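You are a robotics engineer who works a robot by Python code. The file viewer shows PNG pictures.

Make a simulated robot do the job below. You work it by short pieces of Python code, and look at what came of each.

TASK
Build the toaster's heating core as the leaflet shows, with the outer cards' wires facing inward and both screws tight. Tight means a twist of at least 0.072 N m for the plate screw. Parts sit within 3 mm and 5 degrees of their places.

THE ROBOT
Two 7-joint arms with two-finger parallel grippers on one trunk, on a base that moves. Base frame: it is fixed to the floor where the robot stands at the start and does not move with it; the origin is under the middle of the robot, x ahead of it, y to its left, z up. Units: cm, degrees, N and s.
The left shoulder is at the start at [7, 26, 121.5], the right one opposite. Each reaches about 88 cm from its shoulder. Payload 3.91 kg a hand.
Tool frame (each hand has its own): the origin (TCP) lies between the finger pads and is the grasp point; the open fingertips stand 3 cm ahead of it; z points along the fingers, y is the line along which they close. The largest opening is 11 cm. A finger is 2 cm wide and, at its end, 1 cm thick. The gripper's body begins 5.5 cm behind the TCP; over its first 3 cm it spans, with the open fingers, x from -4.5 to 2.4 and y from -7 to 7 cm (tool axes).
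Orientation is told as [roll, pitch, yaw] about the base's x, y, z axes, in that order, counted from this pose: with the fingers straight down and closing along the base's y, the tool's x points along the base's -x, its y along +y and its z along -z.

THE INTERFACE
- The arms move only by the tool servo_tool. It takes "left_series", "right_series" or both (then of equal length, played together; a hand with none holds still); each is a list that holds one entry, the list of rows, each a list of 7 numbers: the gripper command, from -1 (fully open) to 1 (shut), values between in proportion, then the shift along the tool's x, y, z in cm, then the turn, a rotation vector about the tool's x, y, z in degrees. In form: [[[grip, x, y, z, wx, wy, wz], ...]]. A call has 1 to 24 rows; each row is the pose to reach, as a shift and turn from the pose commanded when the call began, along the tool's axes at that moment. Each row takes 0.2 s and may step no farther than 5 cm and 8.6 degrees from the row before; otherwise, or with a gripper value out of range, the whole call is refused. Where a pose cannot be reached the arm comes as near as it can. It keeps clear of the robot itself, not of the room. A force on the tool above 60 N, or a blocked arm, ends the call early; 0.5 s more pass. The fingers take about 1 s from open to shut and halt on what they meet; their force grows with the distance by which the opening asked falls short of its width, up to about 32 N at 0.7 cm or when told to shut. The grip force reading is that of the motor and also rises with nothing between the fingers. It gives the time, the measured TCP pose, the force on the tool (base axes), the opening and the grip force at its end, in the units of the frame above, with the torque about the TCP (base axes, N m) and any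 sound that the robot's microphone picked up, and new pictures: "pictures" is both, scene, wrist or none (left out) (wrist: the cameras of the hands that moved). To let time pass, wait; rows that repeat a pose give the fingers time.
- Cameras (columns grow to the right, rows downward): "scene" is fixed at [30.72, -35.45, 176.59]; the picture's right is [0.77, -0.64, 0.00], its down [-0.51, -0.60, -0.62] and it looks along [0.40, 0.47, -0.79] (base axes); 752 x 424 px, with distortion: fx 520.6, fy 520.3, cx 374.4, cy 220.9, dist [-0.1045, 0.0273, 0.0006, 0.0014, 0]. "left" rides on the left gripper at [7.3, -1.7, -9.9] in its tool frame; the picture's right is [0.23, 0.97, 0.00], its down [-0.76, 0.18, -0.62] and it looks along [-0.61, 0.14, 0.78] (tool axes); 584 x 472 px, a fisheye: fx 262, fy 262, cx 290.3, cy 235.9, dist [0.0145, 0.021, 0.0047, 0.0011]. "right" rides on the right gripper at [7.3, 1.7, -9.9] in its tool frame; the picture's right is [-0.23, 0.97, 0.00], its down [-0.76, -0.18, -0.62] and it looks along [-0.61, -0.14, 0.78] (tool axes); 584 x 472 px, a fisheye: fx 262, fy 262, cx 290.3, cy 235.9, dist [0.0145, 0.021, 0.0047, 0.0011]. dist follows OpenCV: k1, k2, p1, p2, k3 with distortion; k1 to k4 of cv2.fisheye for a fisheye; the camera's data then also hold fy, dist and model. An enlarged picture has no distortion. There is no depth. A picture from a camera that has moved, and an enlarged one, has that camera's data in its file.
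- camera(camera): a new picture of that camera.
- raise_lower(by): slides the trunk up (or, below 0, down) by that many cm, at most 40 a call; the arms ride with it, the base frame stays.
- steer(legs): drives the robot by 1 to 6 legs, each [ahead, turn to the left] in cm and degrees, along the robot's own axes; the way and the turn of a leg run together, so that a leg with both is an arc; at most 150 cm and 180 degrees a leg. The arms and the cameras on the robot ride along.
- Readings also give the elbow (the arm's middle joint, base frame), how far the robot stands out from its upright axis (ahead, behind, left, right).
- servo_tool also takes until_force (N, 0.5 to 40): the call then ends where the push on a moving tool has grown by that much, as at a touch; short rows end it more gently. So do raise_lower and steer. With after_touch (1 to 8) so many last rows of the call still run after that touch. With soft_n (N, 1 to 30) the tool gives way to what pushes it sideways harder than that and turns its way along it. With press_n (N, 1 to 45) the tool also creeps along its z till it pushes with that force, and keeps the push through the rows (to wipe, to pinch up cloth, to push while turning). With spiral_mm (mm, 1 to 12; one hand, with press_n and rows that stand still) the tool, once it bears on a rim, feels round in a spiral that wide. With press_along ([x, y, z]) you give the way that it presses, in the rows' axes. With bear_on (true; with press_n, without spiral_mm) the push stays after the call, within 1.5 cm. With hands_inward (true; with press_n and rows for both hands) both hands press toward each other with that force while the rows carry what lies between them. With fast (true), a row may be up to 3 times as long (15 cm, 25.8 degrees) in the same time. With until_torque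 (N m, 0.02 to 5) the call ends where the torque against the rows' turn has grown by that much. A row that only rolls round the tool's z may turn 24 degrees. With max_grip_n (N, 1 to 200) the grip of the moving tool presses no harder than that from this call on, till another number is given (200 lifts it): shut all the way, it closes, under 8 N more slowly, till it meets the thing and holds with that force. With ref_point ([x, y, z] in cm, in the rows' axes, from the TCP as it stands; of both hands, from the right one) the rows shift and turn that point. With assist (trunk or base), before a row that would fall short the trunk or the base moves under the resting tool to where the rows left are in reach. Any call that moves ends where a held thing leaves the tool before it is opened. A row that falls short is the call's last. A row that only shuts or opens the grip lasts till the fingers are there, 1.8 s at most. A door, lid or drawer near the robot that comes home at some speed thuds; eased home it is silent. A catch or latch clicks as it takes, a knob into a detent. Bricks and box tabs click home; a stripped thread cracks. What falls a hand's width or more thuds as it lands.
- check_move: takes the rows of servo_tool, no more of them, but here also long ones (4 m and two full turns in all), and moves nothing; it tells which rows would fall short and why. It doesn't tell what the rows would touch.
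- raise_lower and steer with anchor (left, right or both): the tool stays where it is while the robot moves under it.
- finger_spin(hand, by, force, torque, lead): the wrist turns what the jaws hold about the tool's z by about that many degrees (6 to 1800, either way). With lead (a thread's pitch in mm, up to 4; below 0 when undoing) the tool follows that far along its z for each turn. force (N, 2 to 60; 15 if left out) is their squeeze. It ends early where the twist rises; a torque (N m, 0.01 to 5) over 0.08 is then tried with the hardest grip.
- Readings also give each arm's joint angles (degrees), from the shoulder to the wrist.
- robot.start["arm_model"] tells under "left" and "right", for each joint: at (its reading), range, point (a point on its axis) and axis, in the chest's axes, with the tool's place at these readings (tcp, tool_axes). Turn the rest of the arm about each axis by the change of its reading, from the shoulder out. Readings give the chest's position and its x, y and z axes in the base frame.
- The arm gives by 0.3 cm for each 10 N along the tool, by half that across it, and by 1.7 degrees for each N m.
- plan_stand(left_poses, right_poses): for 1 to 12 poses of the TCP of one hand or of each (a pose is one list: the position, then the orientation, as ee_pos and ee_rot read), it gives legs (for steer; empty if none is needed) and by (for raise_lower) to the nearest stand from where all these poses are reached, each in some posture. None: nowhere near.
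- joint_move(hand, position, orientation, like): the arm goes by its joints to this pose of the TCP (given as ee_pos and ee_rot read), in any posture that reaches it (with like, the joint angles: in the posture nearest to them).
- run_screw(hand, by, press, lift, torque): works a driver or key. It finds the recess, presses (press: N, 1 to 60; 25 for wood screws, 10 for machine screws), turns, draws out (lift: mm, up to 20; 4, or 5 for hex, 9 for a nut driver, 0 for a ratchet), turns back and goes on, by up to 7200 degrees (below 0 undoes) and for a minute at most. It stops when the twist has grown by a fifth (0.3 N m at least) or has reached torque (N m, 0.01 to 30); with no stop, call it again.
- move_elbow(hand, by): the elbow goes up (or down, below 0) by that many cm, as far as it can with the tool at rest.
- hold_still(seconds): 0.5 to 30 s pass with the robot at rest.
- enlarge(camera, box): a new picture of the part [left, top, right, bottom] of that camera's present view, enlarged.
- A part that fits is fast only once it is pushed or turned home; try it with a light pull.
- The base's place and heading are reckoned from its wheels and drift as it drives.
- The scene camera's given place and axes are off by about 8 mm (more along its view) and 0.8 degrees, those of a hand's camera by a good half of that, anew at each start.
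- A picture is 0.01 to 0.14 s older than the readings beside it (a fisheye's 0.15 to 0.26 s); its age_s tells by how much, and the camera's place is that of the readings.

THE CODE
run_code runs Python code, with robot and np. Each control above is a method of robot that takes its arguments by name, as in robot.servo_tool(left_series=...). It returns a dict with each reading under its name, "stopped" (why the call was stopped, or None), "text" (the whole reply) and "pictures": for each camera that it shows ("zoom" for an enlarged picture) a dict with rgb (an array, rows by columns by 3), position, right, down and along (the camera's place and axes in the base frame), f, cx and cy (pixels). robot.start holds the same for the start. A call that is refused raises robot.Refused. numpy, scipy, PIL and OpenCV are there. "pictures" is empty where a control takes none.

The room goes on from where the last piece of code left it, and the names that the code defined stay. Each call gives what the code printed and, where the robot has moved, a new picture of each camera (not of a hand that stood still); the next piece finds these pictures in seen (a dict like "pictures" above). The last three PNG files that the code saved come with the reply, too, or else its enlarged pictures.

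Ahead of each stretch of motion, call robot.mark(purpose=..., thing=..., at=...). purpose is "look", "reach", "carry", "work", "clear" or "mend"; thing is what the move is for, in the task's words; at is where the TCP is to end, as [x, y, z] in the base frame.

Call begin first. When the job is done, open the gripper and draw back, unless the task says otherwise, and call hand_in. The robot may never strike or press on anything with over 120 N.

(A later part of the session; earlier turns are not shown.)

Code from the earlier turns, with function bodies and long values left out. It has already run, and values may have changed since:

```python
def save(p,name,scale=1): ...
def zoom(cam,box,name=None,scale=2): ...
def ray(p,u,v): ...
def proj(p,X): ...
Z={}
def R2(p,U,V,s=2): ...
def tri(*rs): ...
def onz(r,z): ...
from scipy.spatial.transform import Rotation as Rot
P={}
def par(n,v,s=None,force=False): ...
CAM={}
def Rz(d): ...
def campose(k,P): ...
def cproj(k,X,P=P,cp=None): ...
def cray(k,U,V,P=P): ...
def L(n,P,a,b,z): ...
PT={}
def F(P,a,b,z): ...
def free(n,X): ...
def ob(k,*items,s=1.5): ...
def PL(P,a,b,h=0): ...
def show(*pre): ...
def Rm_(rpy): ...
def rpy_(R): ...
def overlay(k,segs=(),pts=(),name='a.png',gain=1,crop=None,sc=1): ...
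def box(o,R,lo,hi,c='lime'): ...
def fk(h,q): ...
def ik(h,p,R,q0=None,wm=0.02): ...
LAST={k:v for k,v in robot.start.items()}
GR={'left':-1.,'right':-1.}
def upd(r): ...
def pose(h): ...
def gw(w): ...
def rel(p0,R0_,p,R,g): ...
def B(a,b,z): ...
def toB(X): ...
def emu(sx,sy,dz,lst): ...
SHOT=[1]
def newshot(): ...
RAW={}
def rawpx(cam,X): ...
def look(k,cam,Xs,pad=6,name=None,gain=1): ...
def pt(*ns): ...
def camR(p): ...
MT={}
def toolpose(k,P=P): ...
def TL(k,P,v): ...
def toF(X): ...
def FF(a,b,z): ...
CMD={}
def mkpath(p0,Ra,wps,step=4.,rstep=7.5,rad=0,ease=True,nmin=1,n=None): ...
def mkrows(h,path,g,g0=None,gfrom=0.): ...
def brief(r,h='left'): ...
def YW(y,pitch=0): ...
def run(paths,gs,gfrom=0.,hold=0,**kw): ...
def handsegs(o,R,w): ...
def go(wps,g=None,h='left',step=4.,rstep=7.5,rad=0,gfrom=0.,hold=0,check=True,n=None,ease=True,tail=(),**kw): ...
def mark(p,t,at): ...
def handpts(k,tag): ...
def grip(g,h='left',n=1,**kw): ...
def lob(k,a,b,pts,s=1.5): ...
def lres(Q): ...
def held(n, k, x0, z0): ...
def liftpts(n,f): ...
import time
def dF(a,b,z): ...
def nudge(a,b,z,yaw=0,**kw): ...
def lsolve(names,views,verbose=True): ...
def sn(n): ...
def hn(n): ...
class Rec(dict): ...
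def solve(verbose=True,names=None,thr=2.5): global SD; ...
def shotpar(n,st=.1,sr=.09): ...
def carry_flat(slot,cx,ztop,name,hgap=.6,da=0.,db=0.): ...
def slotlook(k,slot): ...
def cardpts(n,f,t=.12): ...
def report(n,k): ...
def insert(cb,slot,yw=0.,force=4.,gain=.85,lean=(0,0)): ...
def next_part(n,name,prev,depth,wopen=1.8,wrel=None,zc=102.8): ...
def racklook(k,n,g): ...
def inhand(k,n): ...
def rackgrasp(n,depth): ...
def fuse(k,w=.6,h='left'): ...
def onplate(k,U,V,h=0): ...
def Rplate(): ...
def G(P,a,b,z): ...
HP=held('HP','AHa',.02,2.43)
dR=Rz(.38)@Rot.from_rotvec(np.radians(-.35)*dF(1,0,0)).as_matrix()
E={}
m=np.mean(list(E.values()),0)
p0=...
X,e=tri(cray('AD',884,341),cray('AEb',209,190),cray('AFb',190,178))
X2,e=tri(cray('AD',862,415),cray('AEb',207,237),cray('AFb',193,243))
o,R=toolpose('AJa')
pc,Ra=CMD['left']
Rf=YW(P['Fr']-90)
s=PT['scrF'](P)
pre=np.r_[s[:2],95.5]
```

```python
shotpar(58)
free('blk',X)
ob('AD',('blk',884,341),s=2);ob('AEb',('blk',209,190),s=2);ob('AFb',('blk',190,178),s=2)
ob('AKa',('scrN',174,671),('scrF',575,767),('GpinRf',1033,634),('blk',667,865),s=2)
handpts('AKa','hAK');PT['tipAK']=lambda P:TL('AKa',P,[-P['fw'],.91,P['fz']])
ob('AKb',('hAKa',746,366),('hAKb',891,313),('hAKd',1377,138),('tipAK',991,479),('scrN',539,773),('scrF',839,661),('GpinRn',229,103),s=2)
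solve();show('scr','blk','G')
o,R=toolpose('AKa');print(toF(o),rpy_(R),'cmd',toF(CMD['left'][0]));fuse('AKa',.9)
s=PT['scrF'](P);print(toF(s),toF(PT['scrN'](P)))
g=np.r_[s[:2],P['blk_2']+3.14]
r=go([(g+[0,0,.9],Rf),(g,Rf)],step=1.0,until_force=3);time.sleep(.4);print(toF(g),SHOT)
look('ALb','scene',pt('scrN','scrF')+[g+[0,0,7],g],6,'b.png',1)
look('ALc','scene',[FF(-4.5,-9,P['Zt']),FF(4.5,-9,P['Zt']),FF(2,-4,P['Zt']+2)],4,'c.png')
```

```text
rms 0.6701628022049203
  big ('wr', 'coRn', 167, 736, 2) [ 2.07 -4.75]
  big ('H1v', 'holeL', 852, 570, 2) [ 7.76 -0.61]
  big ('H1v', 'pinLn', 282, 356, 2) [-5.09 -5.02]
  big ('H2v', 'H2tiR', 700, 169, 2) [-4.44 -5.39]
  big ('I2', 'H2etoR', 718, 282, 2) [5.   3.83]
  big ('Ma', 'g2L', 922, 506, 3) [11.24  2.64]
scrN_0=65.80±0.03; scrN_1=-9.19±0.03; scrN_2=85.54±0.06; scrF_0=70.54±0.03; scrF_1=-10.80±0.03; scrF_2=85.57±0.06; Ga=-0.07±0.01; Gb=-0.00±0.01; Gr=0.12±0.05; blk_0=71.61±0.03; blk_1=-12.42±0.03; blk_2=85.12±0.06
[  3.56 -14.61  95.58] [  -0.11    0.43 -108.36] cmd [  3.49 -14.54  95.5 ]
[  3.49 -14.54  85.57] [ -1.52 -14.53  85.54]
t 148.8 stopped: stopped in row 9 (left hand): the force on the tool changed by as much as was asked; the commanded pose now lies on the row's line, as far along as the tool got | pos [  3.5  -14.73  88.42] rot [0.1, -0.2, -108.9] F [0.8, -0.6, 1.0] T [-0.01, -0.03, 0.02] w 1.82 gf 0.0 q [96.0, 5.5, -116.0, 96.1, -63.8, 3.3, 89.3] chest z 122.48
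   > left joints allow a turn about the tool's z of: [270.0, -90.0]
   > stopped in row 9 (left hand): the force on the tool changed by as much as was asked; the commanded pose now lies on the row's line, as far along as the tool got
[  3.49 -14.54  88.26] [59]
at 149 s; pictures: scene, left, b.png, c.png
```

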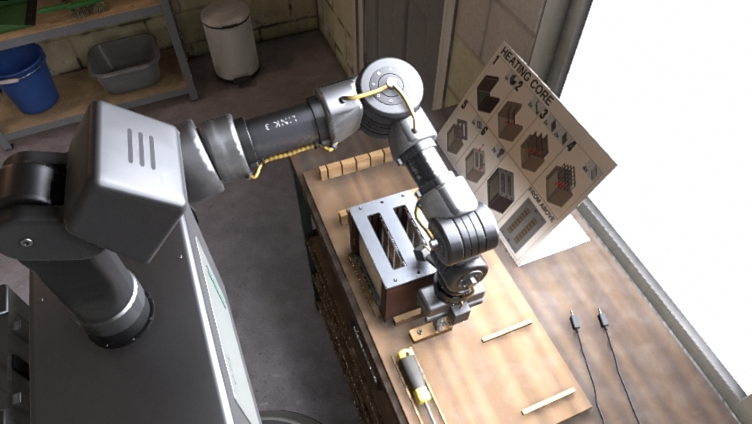

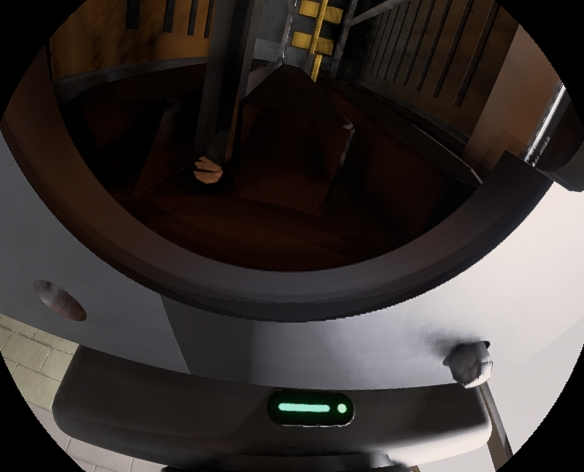

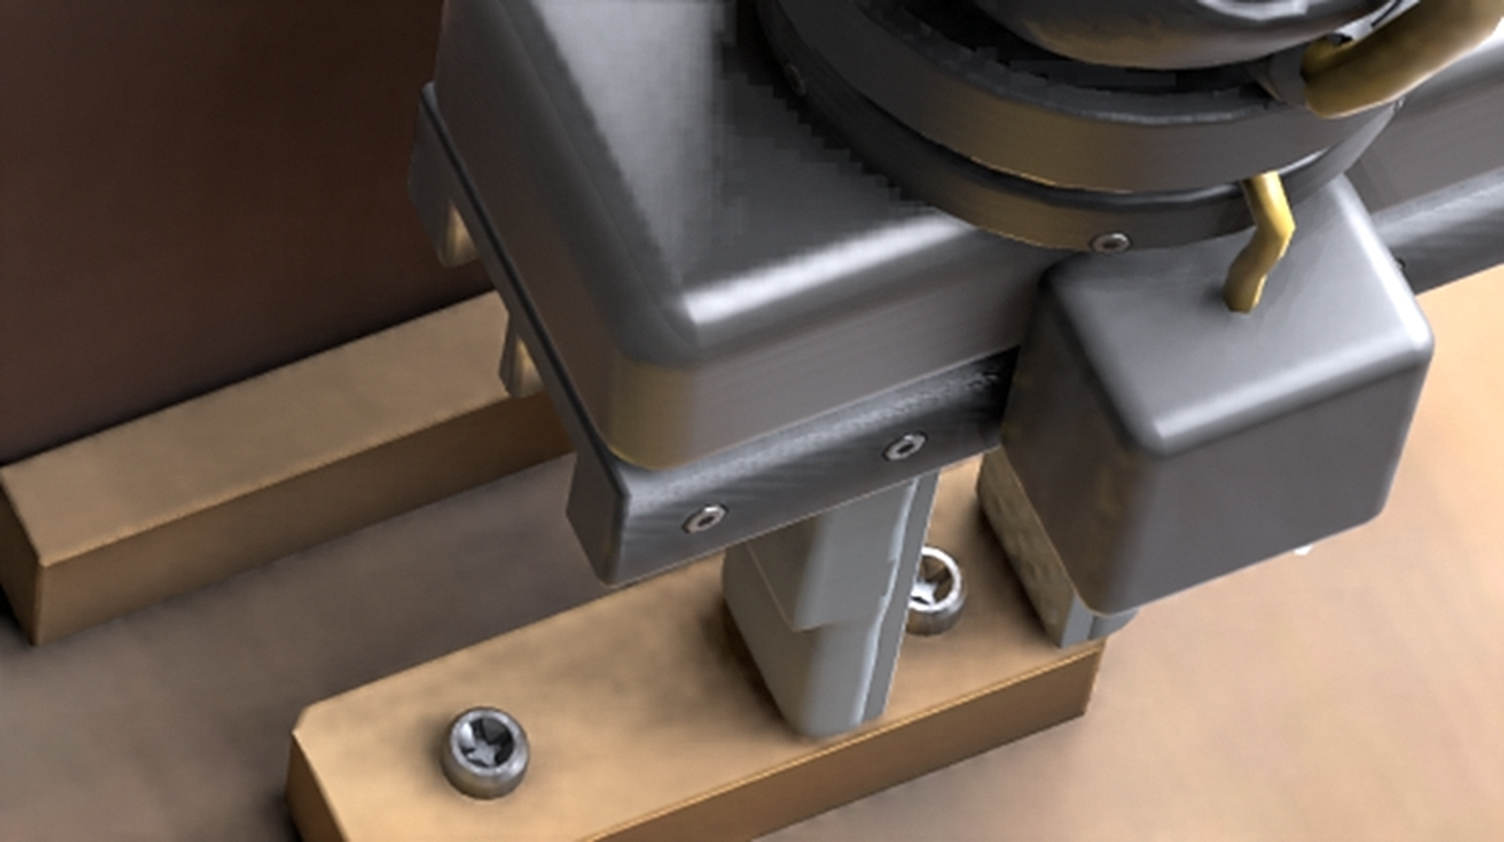

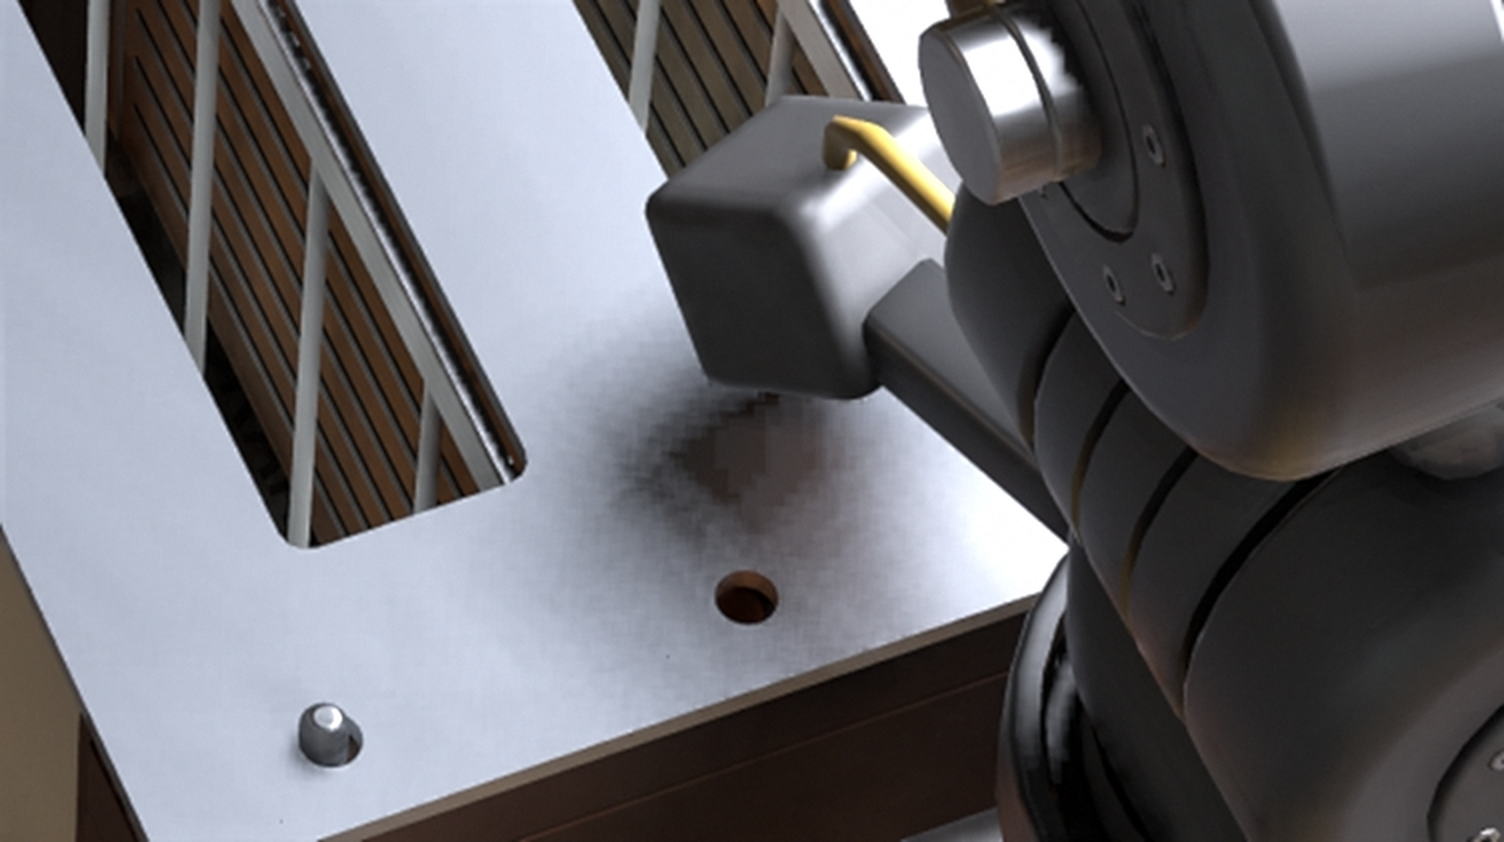

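```python
RAW['left']=robot.camera(camera='left')['pictures']['left']
Z['ALa']=zoom('left',[20,240,520,400]);CAM['ALa']=('left',59);shotpar(59)
handpts('ALa','hAL');PT['tipAL']=lambda P:TL('ALa',P,[-P['fw'],.91,P['fz']])
ob('ALb',('hALa',704,518),('hALb',906,446),('tipAL',1059,648),('scrN',485,743),s=2.5)
lsolve(sn(59),('ALb',))
o,R=toolpose('ALa');print(toF(o),rpy_(R),[SD[n] for n in sn(59)])
print('screw top in tool',R.T@(PT['scrF'](P)-o),'block',P['blk_2'])
a,b,_=fk('left',LAST['left_joint angles']);C=np.array(LAST['chest axes']).T;print('fk',toF(C@a+LAST['chest position']))
print('cam',toF(Z['ALa']['position']-R@MT['left'][0]))
overlay('ALa',[],[PT['GpinRf'](P),G(P,0,-P['Bh'],P['Zt']+.3)],name='a.png')
overlay('ALc',handsegs(o,R,1.82),name='b.png')
```

```text
rms 0.6951509220628109
[  3.58 -14.65  88.33] [   0.15   -0.18 -108.96] [np.float64(0.043503853915771336), np.float64(0.03072398643304045), np.float64(0.08956188086763749), np.float64(0.08282239666321599), np.float64(0.08611680495723655), np.float64(0.08721861720471388)]
screw top in tool [ 0.12 -0.1   2.76] block 85.1201439295435
fk [  3.52 -14.78  88.44]
cam [  3.61 -14.59  88.36]
at 149 s; pictures: a.png, b.png
```

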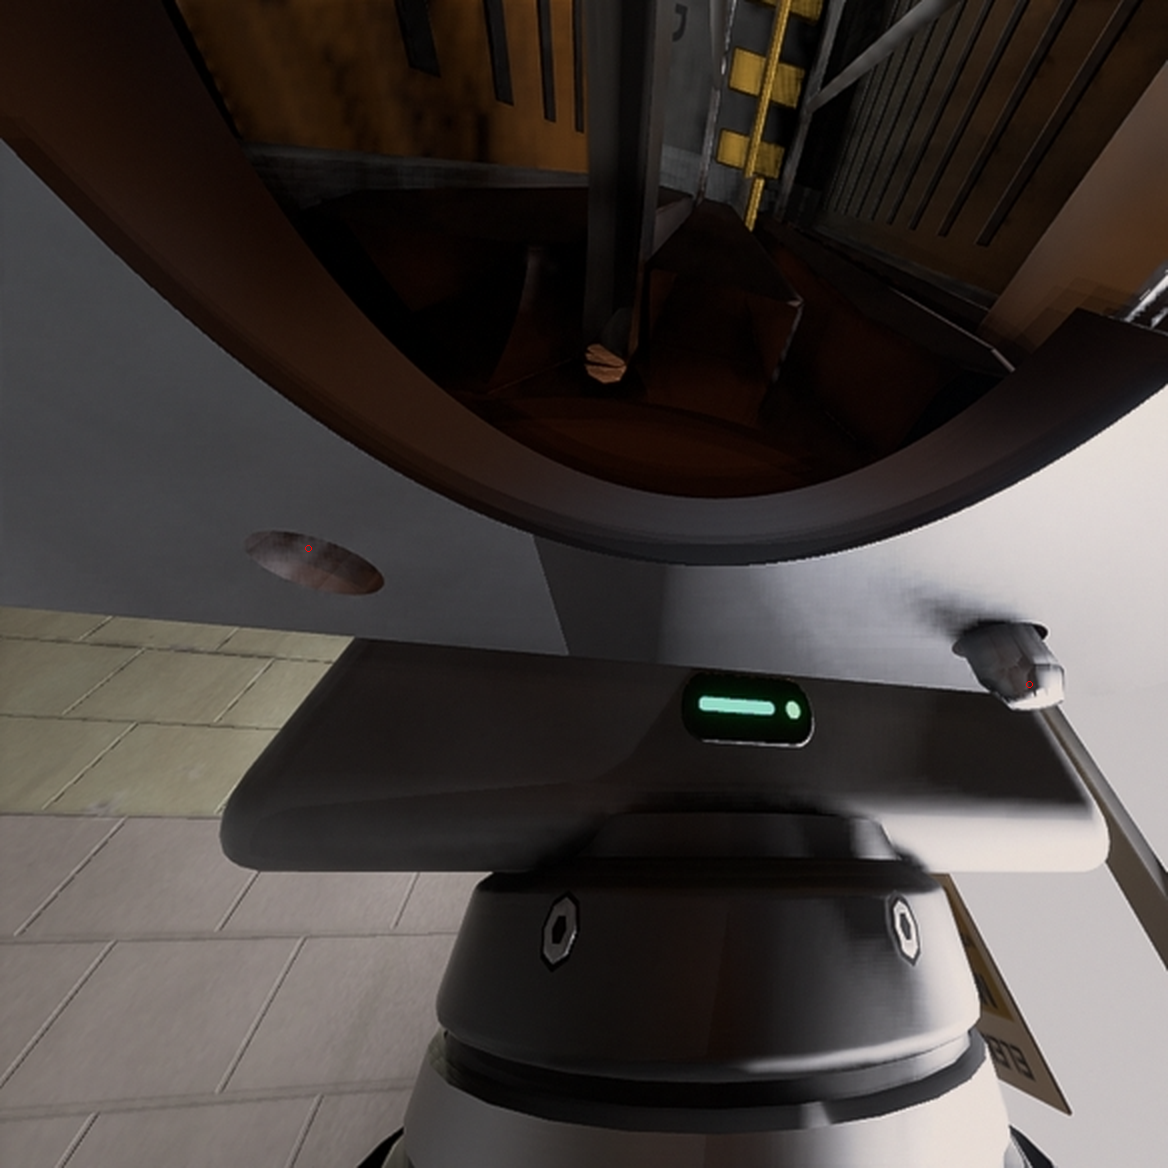

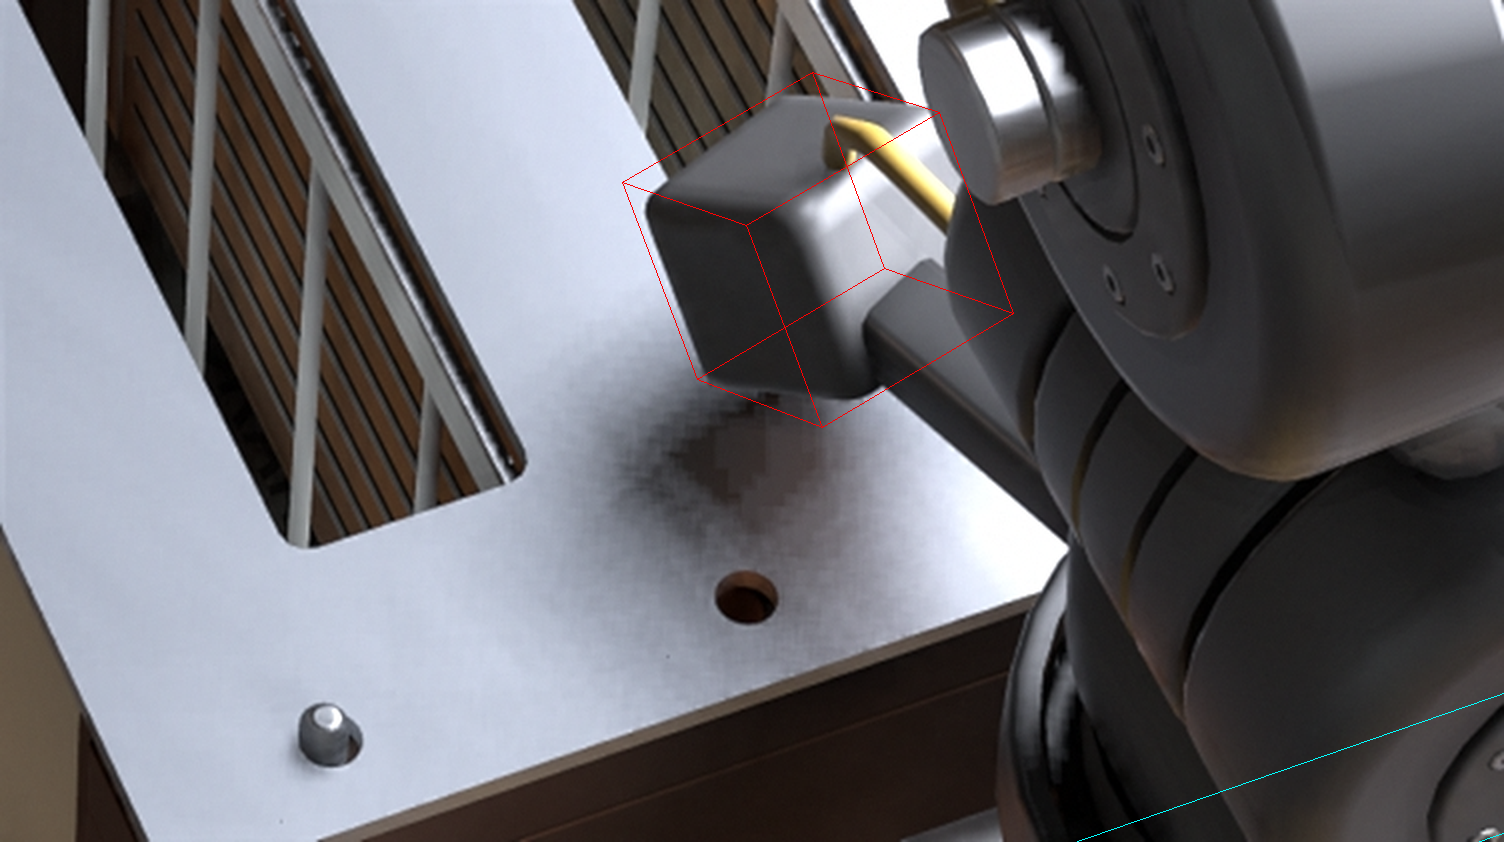

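```python
par('Ha',.04,.03);par('Hb',0,.03);par('Hz',.3,.03)
PT['PhR']=lambda P:G(P,P['Ha'],-P['Bh']+P['Hb'],P['Zt']+P['Hz'])
ob('ALa',('PhR',314,563),('GpinRf',1040,700),s=4)
ob('AKa',('PhR',95,387),s=3);ob('ALc',('PhR',746,597),('GpinRn',327,716),s=2)
solve();show('H','left','s59')
o,R=toolpose('ALa');print(toF(o),rpy_(R))
print('screw top in tool',R.T@(PT['scrF'](P)-o),'block',P['blk_2'],'Zt',P['Zt'])
```

```text
rms 0.6733020224156709
  big ('wr', 'coRn', 167, 736, 2) [ 2.03 -4.59]
  big ('H1v', 'holeL', 852, 570, 2) [ 7.82 -0.57]
  big ('H1v', 'pinLn', 282, 356, 2) [-5.09 -5.09]
  big ('H2v', 'H2tiR', 700, 169, 2) [-4.49 -5.35]
  big ('I2', 'H2etoR', 718, 282, 2) [4.95 3.85]
  big ('Ma', 'g2L', 922, 506, 3) [11.47  2.65]
left_t0=0.09±0.01; left_r0=0.15±0.03; left_t1=-0.30±0.02; left_r1=-0.03±0.03; left_t2=-0.67±0.03; left_r2=0.03±0.04; Hp=0.66±0.01; H1x=0.09±0.01; H1y=-0.00±0.01; H1z=3.65±0.04; H1rx=0.21±0.13; H1ry=0.04±0.10; H1rz=-0.07±0.08; H2x=1.14±0.01; H2y=-0.02±0.01; H2z=3.50±0.05; H2rx=0.32±0.13; H2ry=0.17±0.10; H2rz=-0.03±0.09; HPx=0.07±0.01; HPy=-0.02±0.01; HPz=2.45±0.04; HPrx=-0.14±0.20; HPry=0.34±0.12; HPrz=-0.00±0.06; s59_t0=-0.05±0.03; s59_r0=-0.01±0.08; s59_t1=-0.01±0.03; s59_r1=-0.08±0.09; s59_t2=-0.08±0.03; s59_r2=0.06±0.09; Ha=0.03±0.01; Hb=-0.03±0.01; Hz=0.29±0.02
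[  3.58 -14.62  88.28] [   0.16   -0.21 -108.91]
screw top in tool [ 0.1  -0.1   2.72] block 85.11510031395017 Zt 97.11352132396371
at 149 s; pictures: none, as the robot has not moved
```

```python
CMD['left']=(o.copy(),R.copy())
p1=o+R@np.array([.08,-.08,0])
rows=[rel(o,R,p1,R,gw(1.8)),rel(o,R,p1,R,1.),rel(o,R,p1,R,1.)]
r=upd(robot.servo_tool(left_series=[rows],max_grip_n=20));GR['left']=1.;CMD['left']=(p1,R.copy());newshot();brief(r)
if .55<r['left_width']<.9:
    hl=G(P,0,P['Bh'],P['Zt'])
    mark('carry','first screw',hl+[0,0,3.8])
    r=go([(p1+[0,0,1.6],R),(np.r_[p1[:2],96.5],Rf)],step=2.5,rad=0);time.sleep(.4)
    q=CMD['left'][0]
    look('AMa','left',[q+[0,0,-2.5],q+[0,0,-4.5]],22,'a.png',1.5)
    look('AMb','scene',[q+[0,0,-2],q+[0,0,-4.5]]+pt('scrF'),10,'b.png',1.2);print(SHOT)
```

```text
t 149.9 stopped: None | pos [  3.43 -14.55  88.41] rot [0.1, -0.3, -108.9] F [-0.4, 0.1, 0.2] T [-0.01, -0.02, 0.03] w 0.79 gf 25.0 q [96.1, 5.7, -115.9, 96.6, -63.9, 3.1, 89.5] chest z 122.49
   > left_mean force: [0.39, 0.07, -0.05]
   > right_mean force: [-0.03, 0.29, -0.34]
   > left joints allow a turn about the tool's z of: [270.0, -80.0]
t 151.4 stopped: None | pos [  3.49 -14.61  96.76] rot [-0.3, -0.1, -108.5] F [0.8, 0.2, -0.2] T [-0.01, 0.01, 0.0] w 0.78 gf 24.0 q [104.2, 7.4, -110.0, 100.4, -69.6, 11.0, 92.1] chest z 122.49
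   > left joints allow a turn about the tool's z of: [270.0, -80.0]
[61]
at 151 s; pictures: scene, left, a.png, b.png
```

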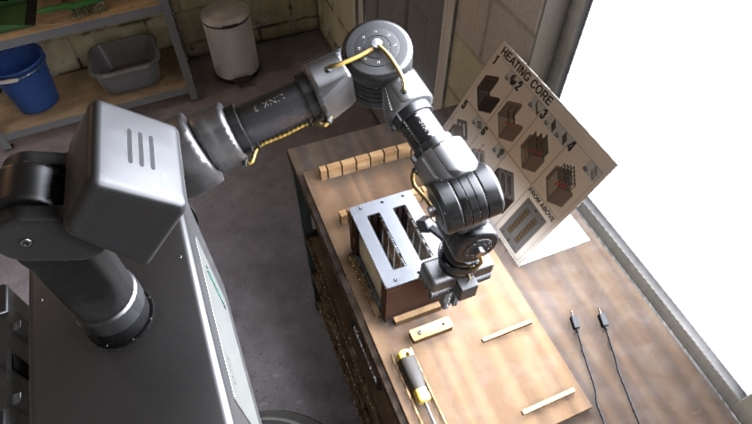

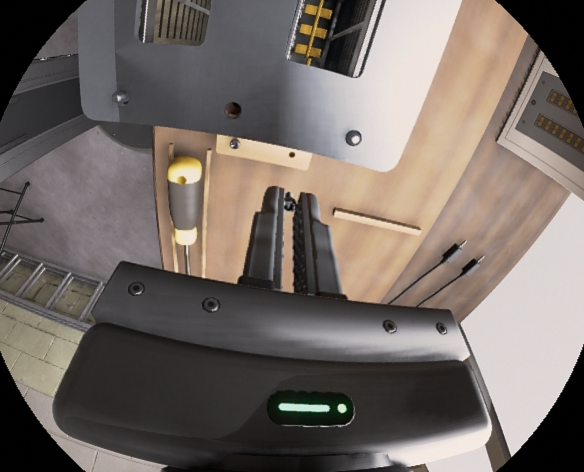

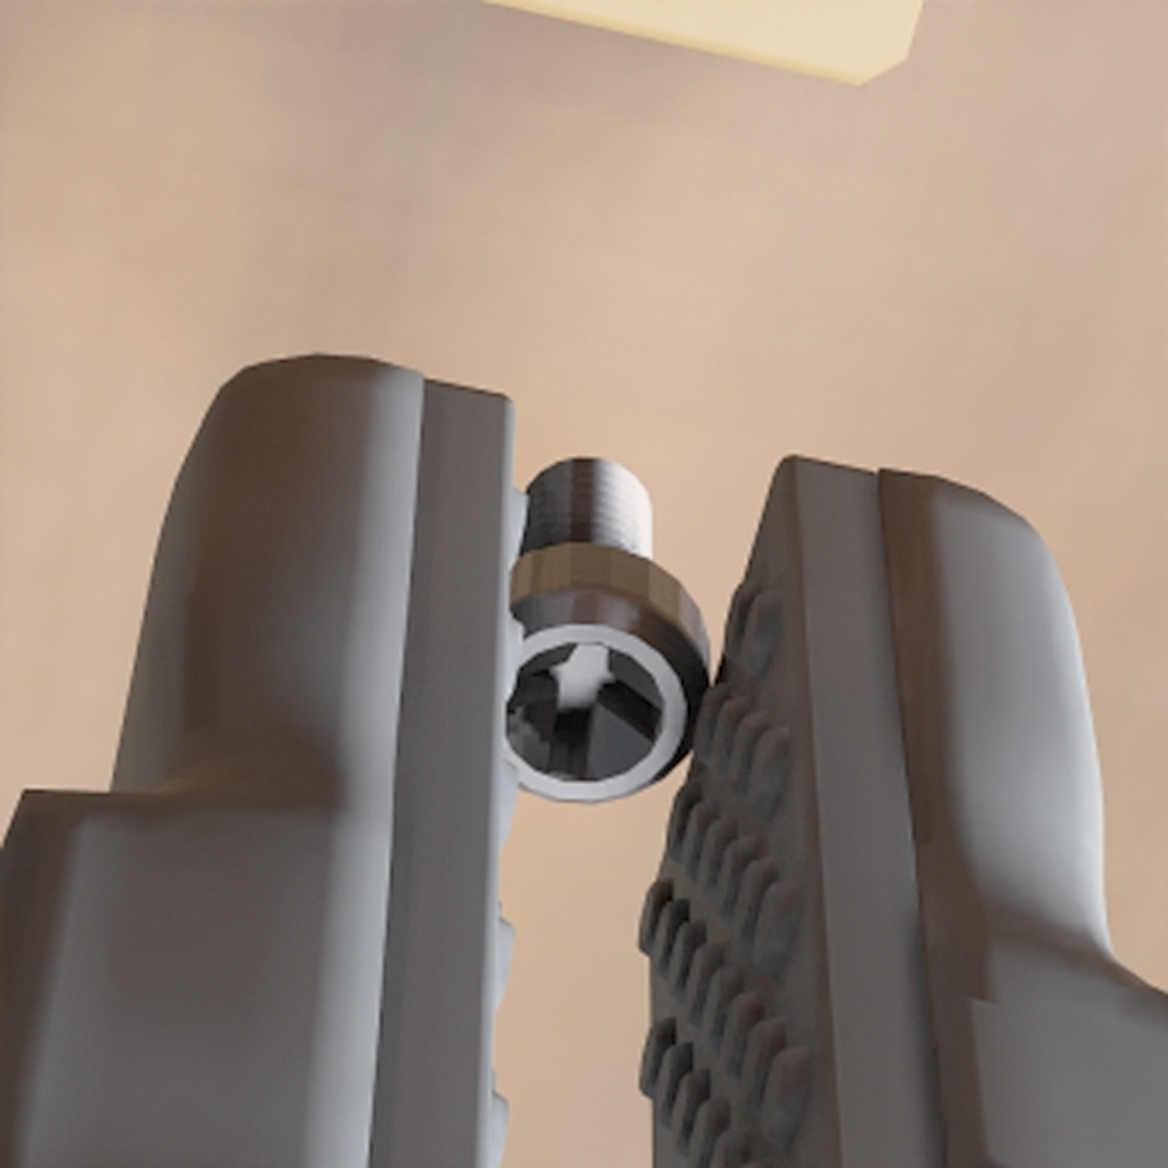

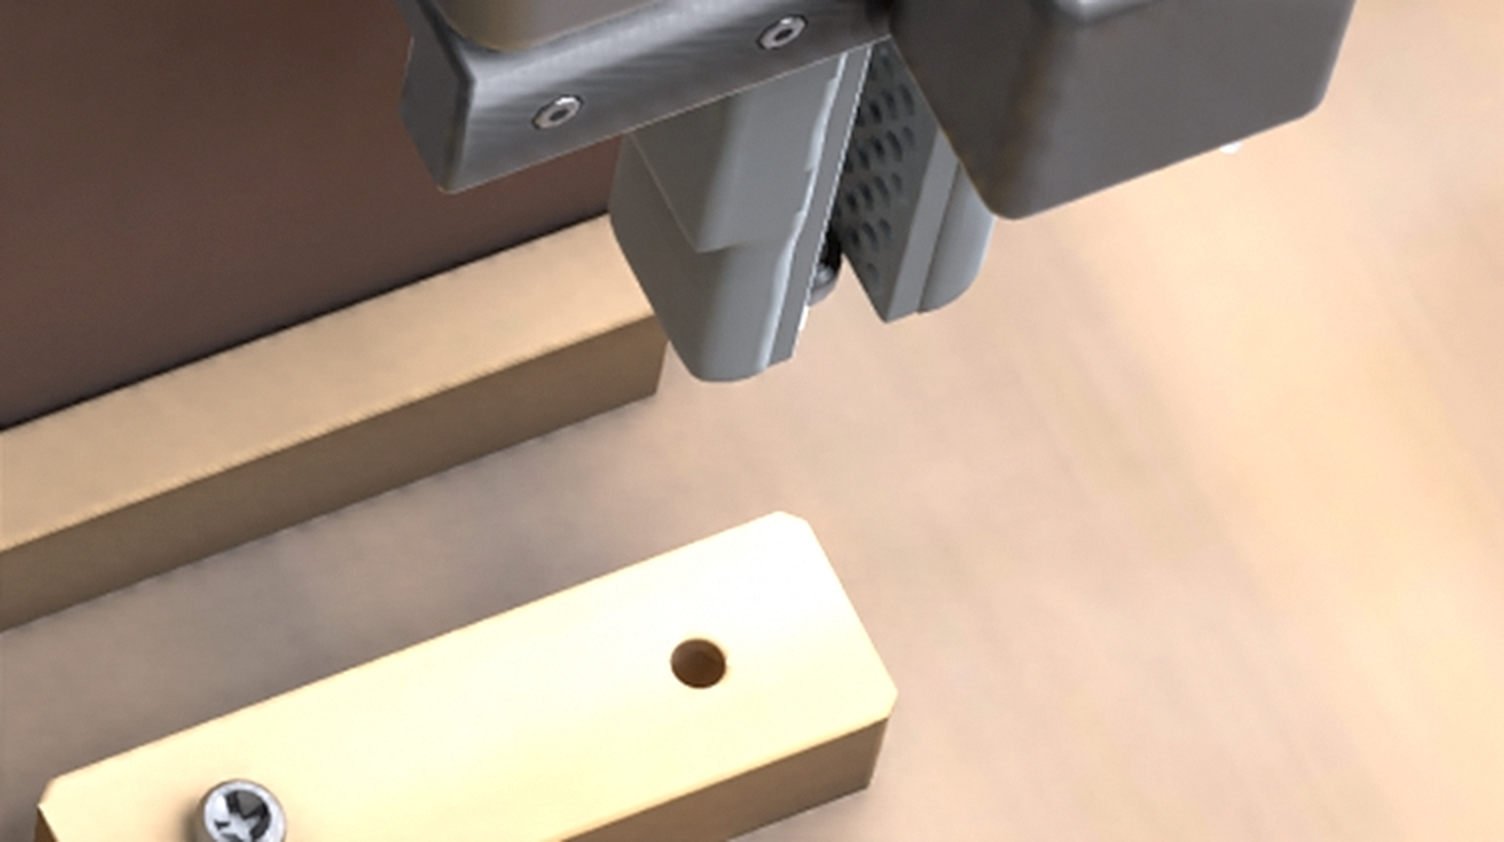

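```python
def tray(k,U,V):
    o,R=toolpose(k);a,d=cray(k,U,V);return R.T@(a-o),R.T@d
def tz(k,U,V,z): return onz(tray(k,U,V),z)
hd=tz('AMa',587,713,2.72);print('head',hd,'rim',tz('AMa',587,625,2.72),tz('AMa',587,802,2.72))
for z in(3.8,3.9,4.0,4.1,4.2): print(z,tz('AMa',587,513,z),tz('AMa',587,457,z),tz('AMa',651,520,z),tz('AMa',523,505,z))
for z in(3.1,3.2,3.3): print('head bottom edge',z,tz('AMa',587,543,z))
p0,Ra=CMD['left'];Ltip=4.1
tgt=G(P,0,P['Bh']-hd[0],P['Zt']+.3+.5+Ltip)
r=go([(np.r_[p0[:2],104.2],Rf),(tgt+[0,0,1.7],Rf),(tgt,Rf)],step=3.0,rad=[2,1.5]);time.sleep(.4)
print(toF(tgt),SHOT)
look('ANa','left',[tgt+[0,0,-2.5],tgt+[0,0,-5.2]],20,'a.png',1.5)
look('ANb','left',pt('GpinLn','GpinLf'),10,'b.png',1.3)
look('ANc','scene',pt('GpinLn','GpinLf')+[tgt+[0,0,7]],6,'c.png',1.1)
```

```text
head [0.   0.   2.72] rim [ 0.35 -0.08  2.72] [-0.36  0.08  2.72]
3.8 [ 0.18 -0.05  3.8 ] [ 0.4 -0.1  3.8] [0.2  0.19 3.8 ] [ 0.16 -0.28  3.8 ]
3.9 [ 0.12 -0.03  3.9 ] [ 0.35 -0.09  3.9 ] [0.15 0.2  3.9 ] [ 0.1  -0.27  3.9 ]
4.0 [ 0.07 -0.02  4.  ] [ 0.29 -0.07  4.  ] [0.09 0.22 4.  ] [ 0.05 -0.26  4.  ]
4.1 [ 0.01 -0.01  4.1 ] [ 0.24 -0.06  4.1 ] [0.04 0.23 4.1 ] [-0.01 -0.25  4.1 ]
4.2 [-0.04  0.    4.2 ] [ 0.19 -0.05  4.2 ] [-0.02  0.25  4.2 ] [-0.07 -0.24  4.2 ]
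head bottom edge 3.1 [ 0.45 -0.1   3.1 ]
head bottom edge 3.2 [ 0.39 -0.09  3.2 ]
head bottom edge 3.3 [ 0.34 -0.08  3.3 ]
t 154.2 stopped: None | pos [ -0.28   8.5  102.12] rot [-0.3, -0.1, -108.6] F [-0.1, 0.2, -0.6] T [-0.03, -0.01, -0.02] w 0.78 gf 24.6 q [118.4, 41.5, -119.6, 121.5, -70.7, 13.1, 76.4] chest z 122.53
   > left joints allow a turn about the tool's z of: [250.0, -90.0]
[ -0.09   8.71 102.01] [62]
at 154 s; pictures: scene, left, a.png, b.png, c.png
```

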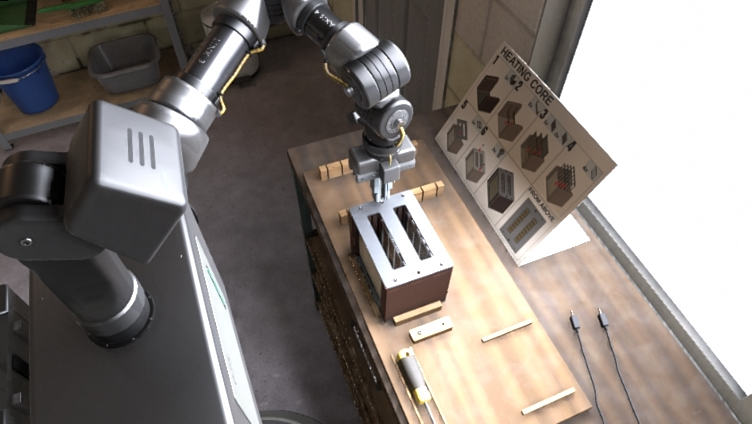

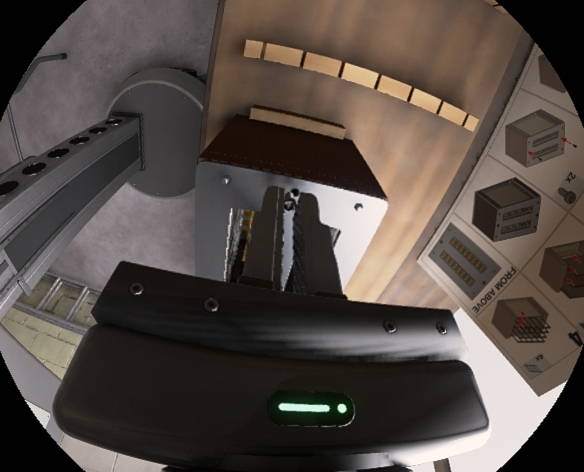

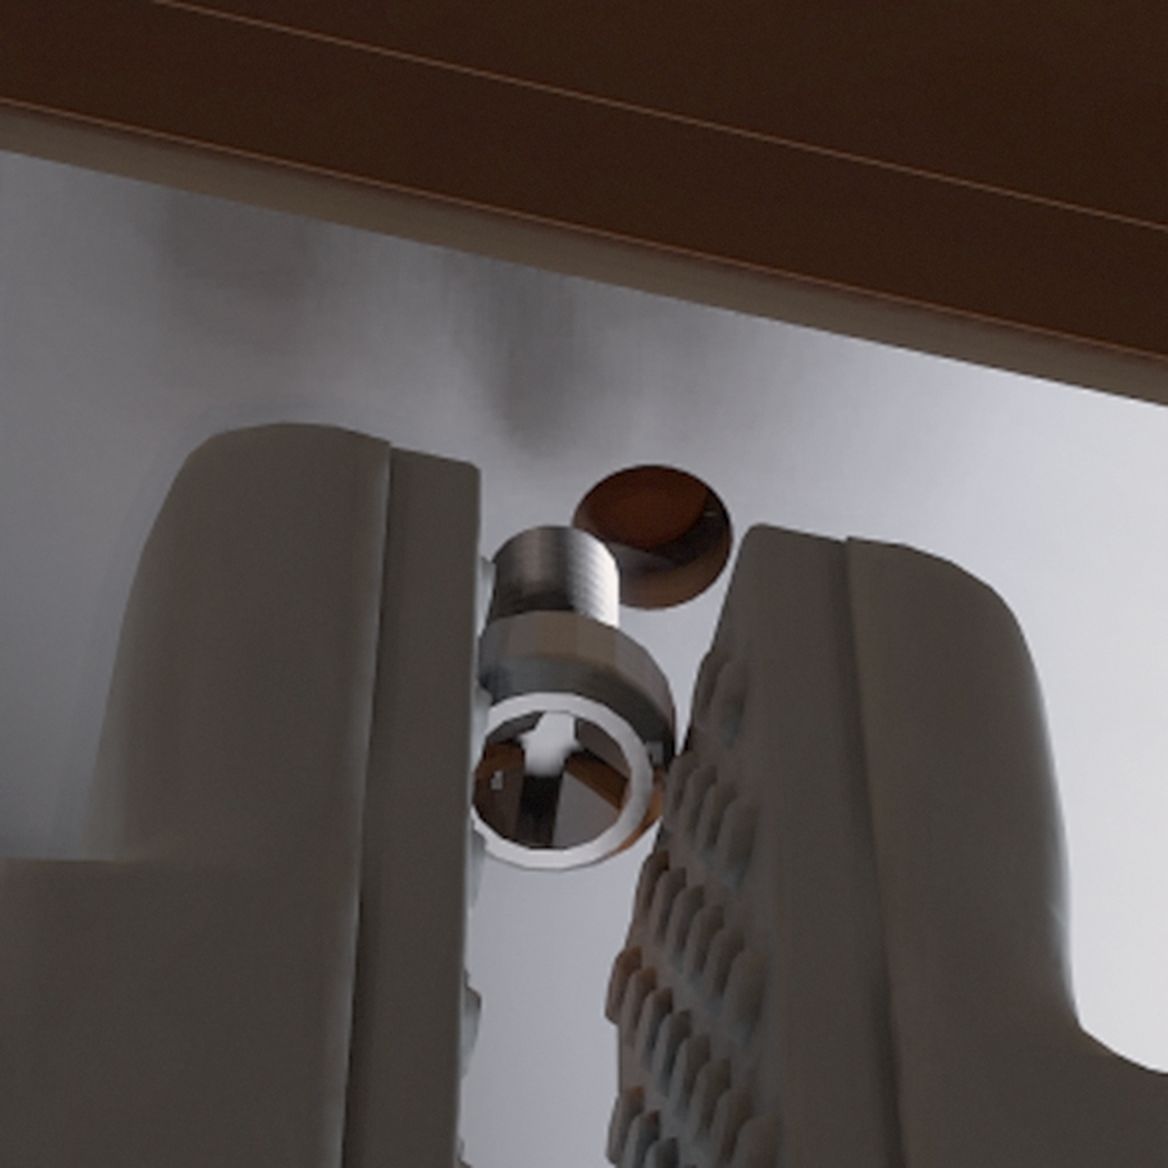

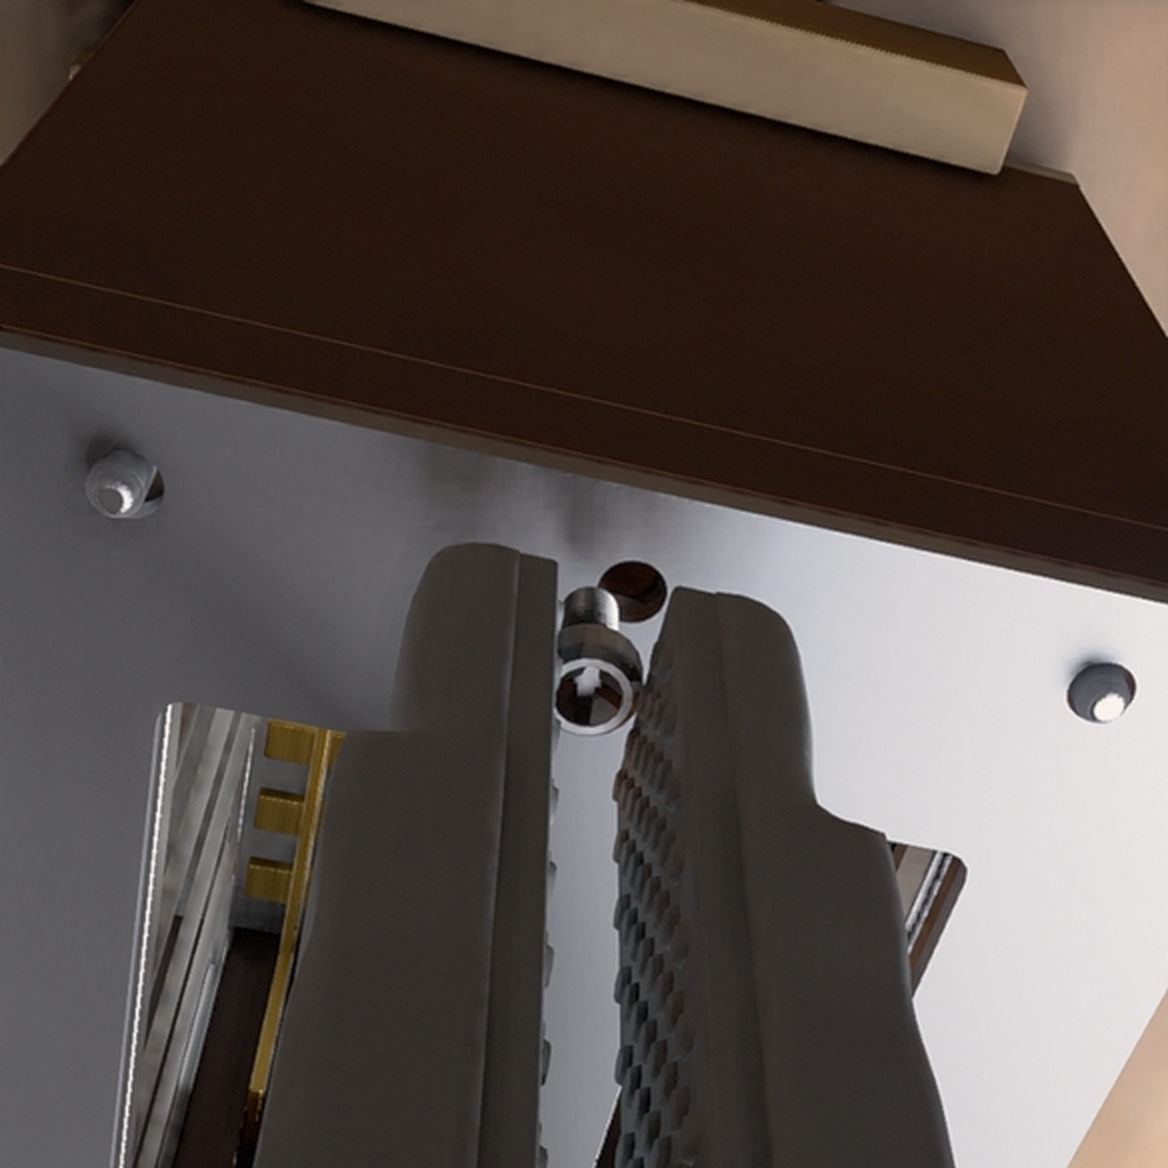

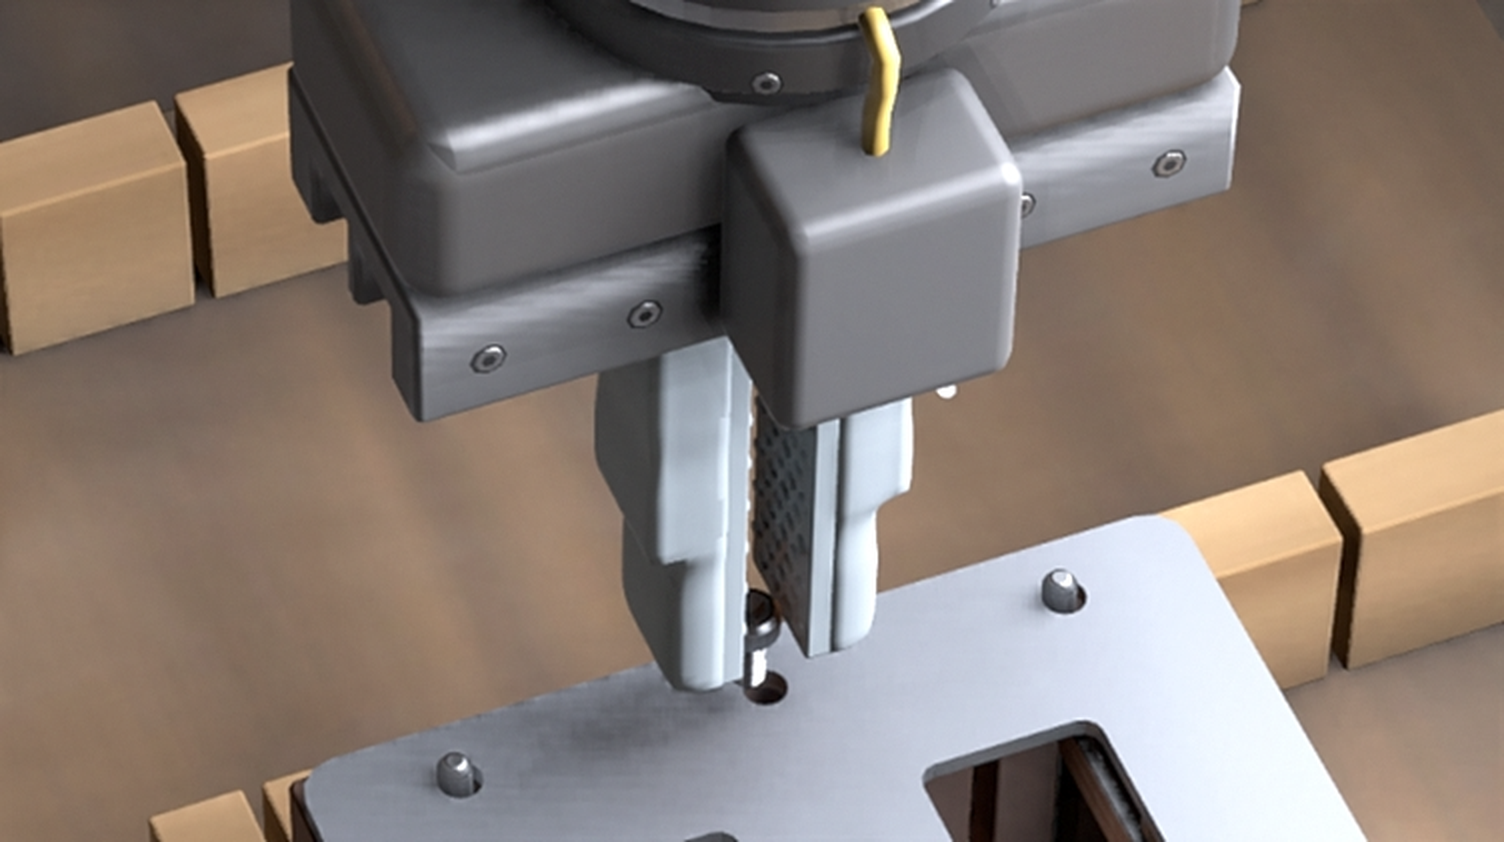

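```python
shotpar(62)
par('HaL',.04,.03);par('HbL',-.03,.02)
PT['PhL']=lambda P:G(P,P['HaL'],P['Bh']+P['HbL'],P['Zt']+P['Hz'])
for n,v,s_ in(('T1x',.01,.1),('T1y',0,.05),('T1z',4.12,.15)): par(n,v,s_)
PT['tip1']=lambda P:TL('ANa',P,[P['T1x'],P['T1y'],P['T1z']])
handpts('ANa','hAN');PT['tipAN']=lambda P:TL('ANa',P,[-P['fw'],.42,P['fz']])
ob('ANa',('PhL',652,536),('tip1',555,582),s=3)
ob('ANb',('GpinLn',114,500),('GpinLf',1108,709),('PhL',632,591),s=2)
ob('ANc',('hANa',489,358),('hANb',645,314),('hANd',1169,163),('PhL',765,687),('GpinLn',457,761),('GpinLf',1062,578),('tip1',755,677),s=2)
solve(False);show('T1','Ha','Hb','G')
o,R=toolpose('ANa');print(toF(o),rpy_(R),'cmd',toF(CMD['left'][0]));fuse('ANa',.9)
tip=PT['tip1'](P);print('tip',toF(tip),'plate hole',toF(PT['PhL'](P)),'wall hole',toF(PT['GholeL'](P)))
aim=(PT['PhL'](P)+PT['GholeL'](P))/2
d=aim-tip;d[2]=PT['PhL'](P)[2]+.15-tip[2];print(d)
r=go([(CMD['left'][0]+d,Rf)],n=2,ease=False);time.sleep(.4)
look('AOa','left',[tgt+[0,0,-2.5],tgt+[0,0,-5.2]],20,'a.png',1.5)
look('AOc','scene',[PT['PhL'](P)+v for v in([0,0,2],dF(-4.5,0,0),dF(4.5,0,0))],3,'c.png',1.1);print(SHOT)
```

```text
rms 0.6923042776898765
Ga=-0.06±0.01; Gb=-0.00±0.01; Gr=0.06±0.04; Ha=0.02±0.01; Hb=-0.03±0.01; HaL=0.06±0.01; HbL=-0.03±0.01; T1x=-0.09±0.02; T1y=0.02±0.01; T1z=4.27±0.04
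[ -0.34   8.7  102.09] [  -0.56   -0.04 -108.52] cmd [ -0.1    8.71 102.01]
tip [-0.36  8.61 97.82] plate hole [-0.01  8.67 97.41] wall hole [-0.07  8.71 97.12]
[ 0.33 -0.02 -0.26]
t 155.0 stopped: None | pos [  0.08   8.81 101.95] rot [0.3, 0.2, -108.4] F [0.2, -0.1, 0.0] T [-0.02, -0.04, 0.0] w 0.78 gf 24.1 q [118.1, 41.5, -119.7, 121.1, -70.7, 12.2, 76.0] chest z 122.53
   > left joints allow a turn about the tool's z of: [250.0, -90.0]
[63]
at 155 s; pictures: scene, left, a.png, c.png
```

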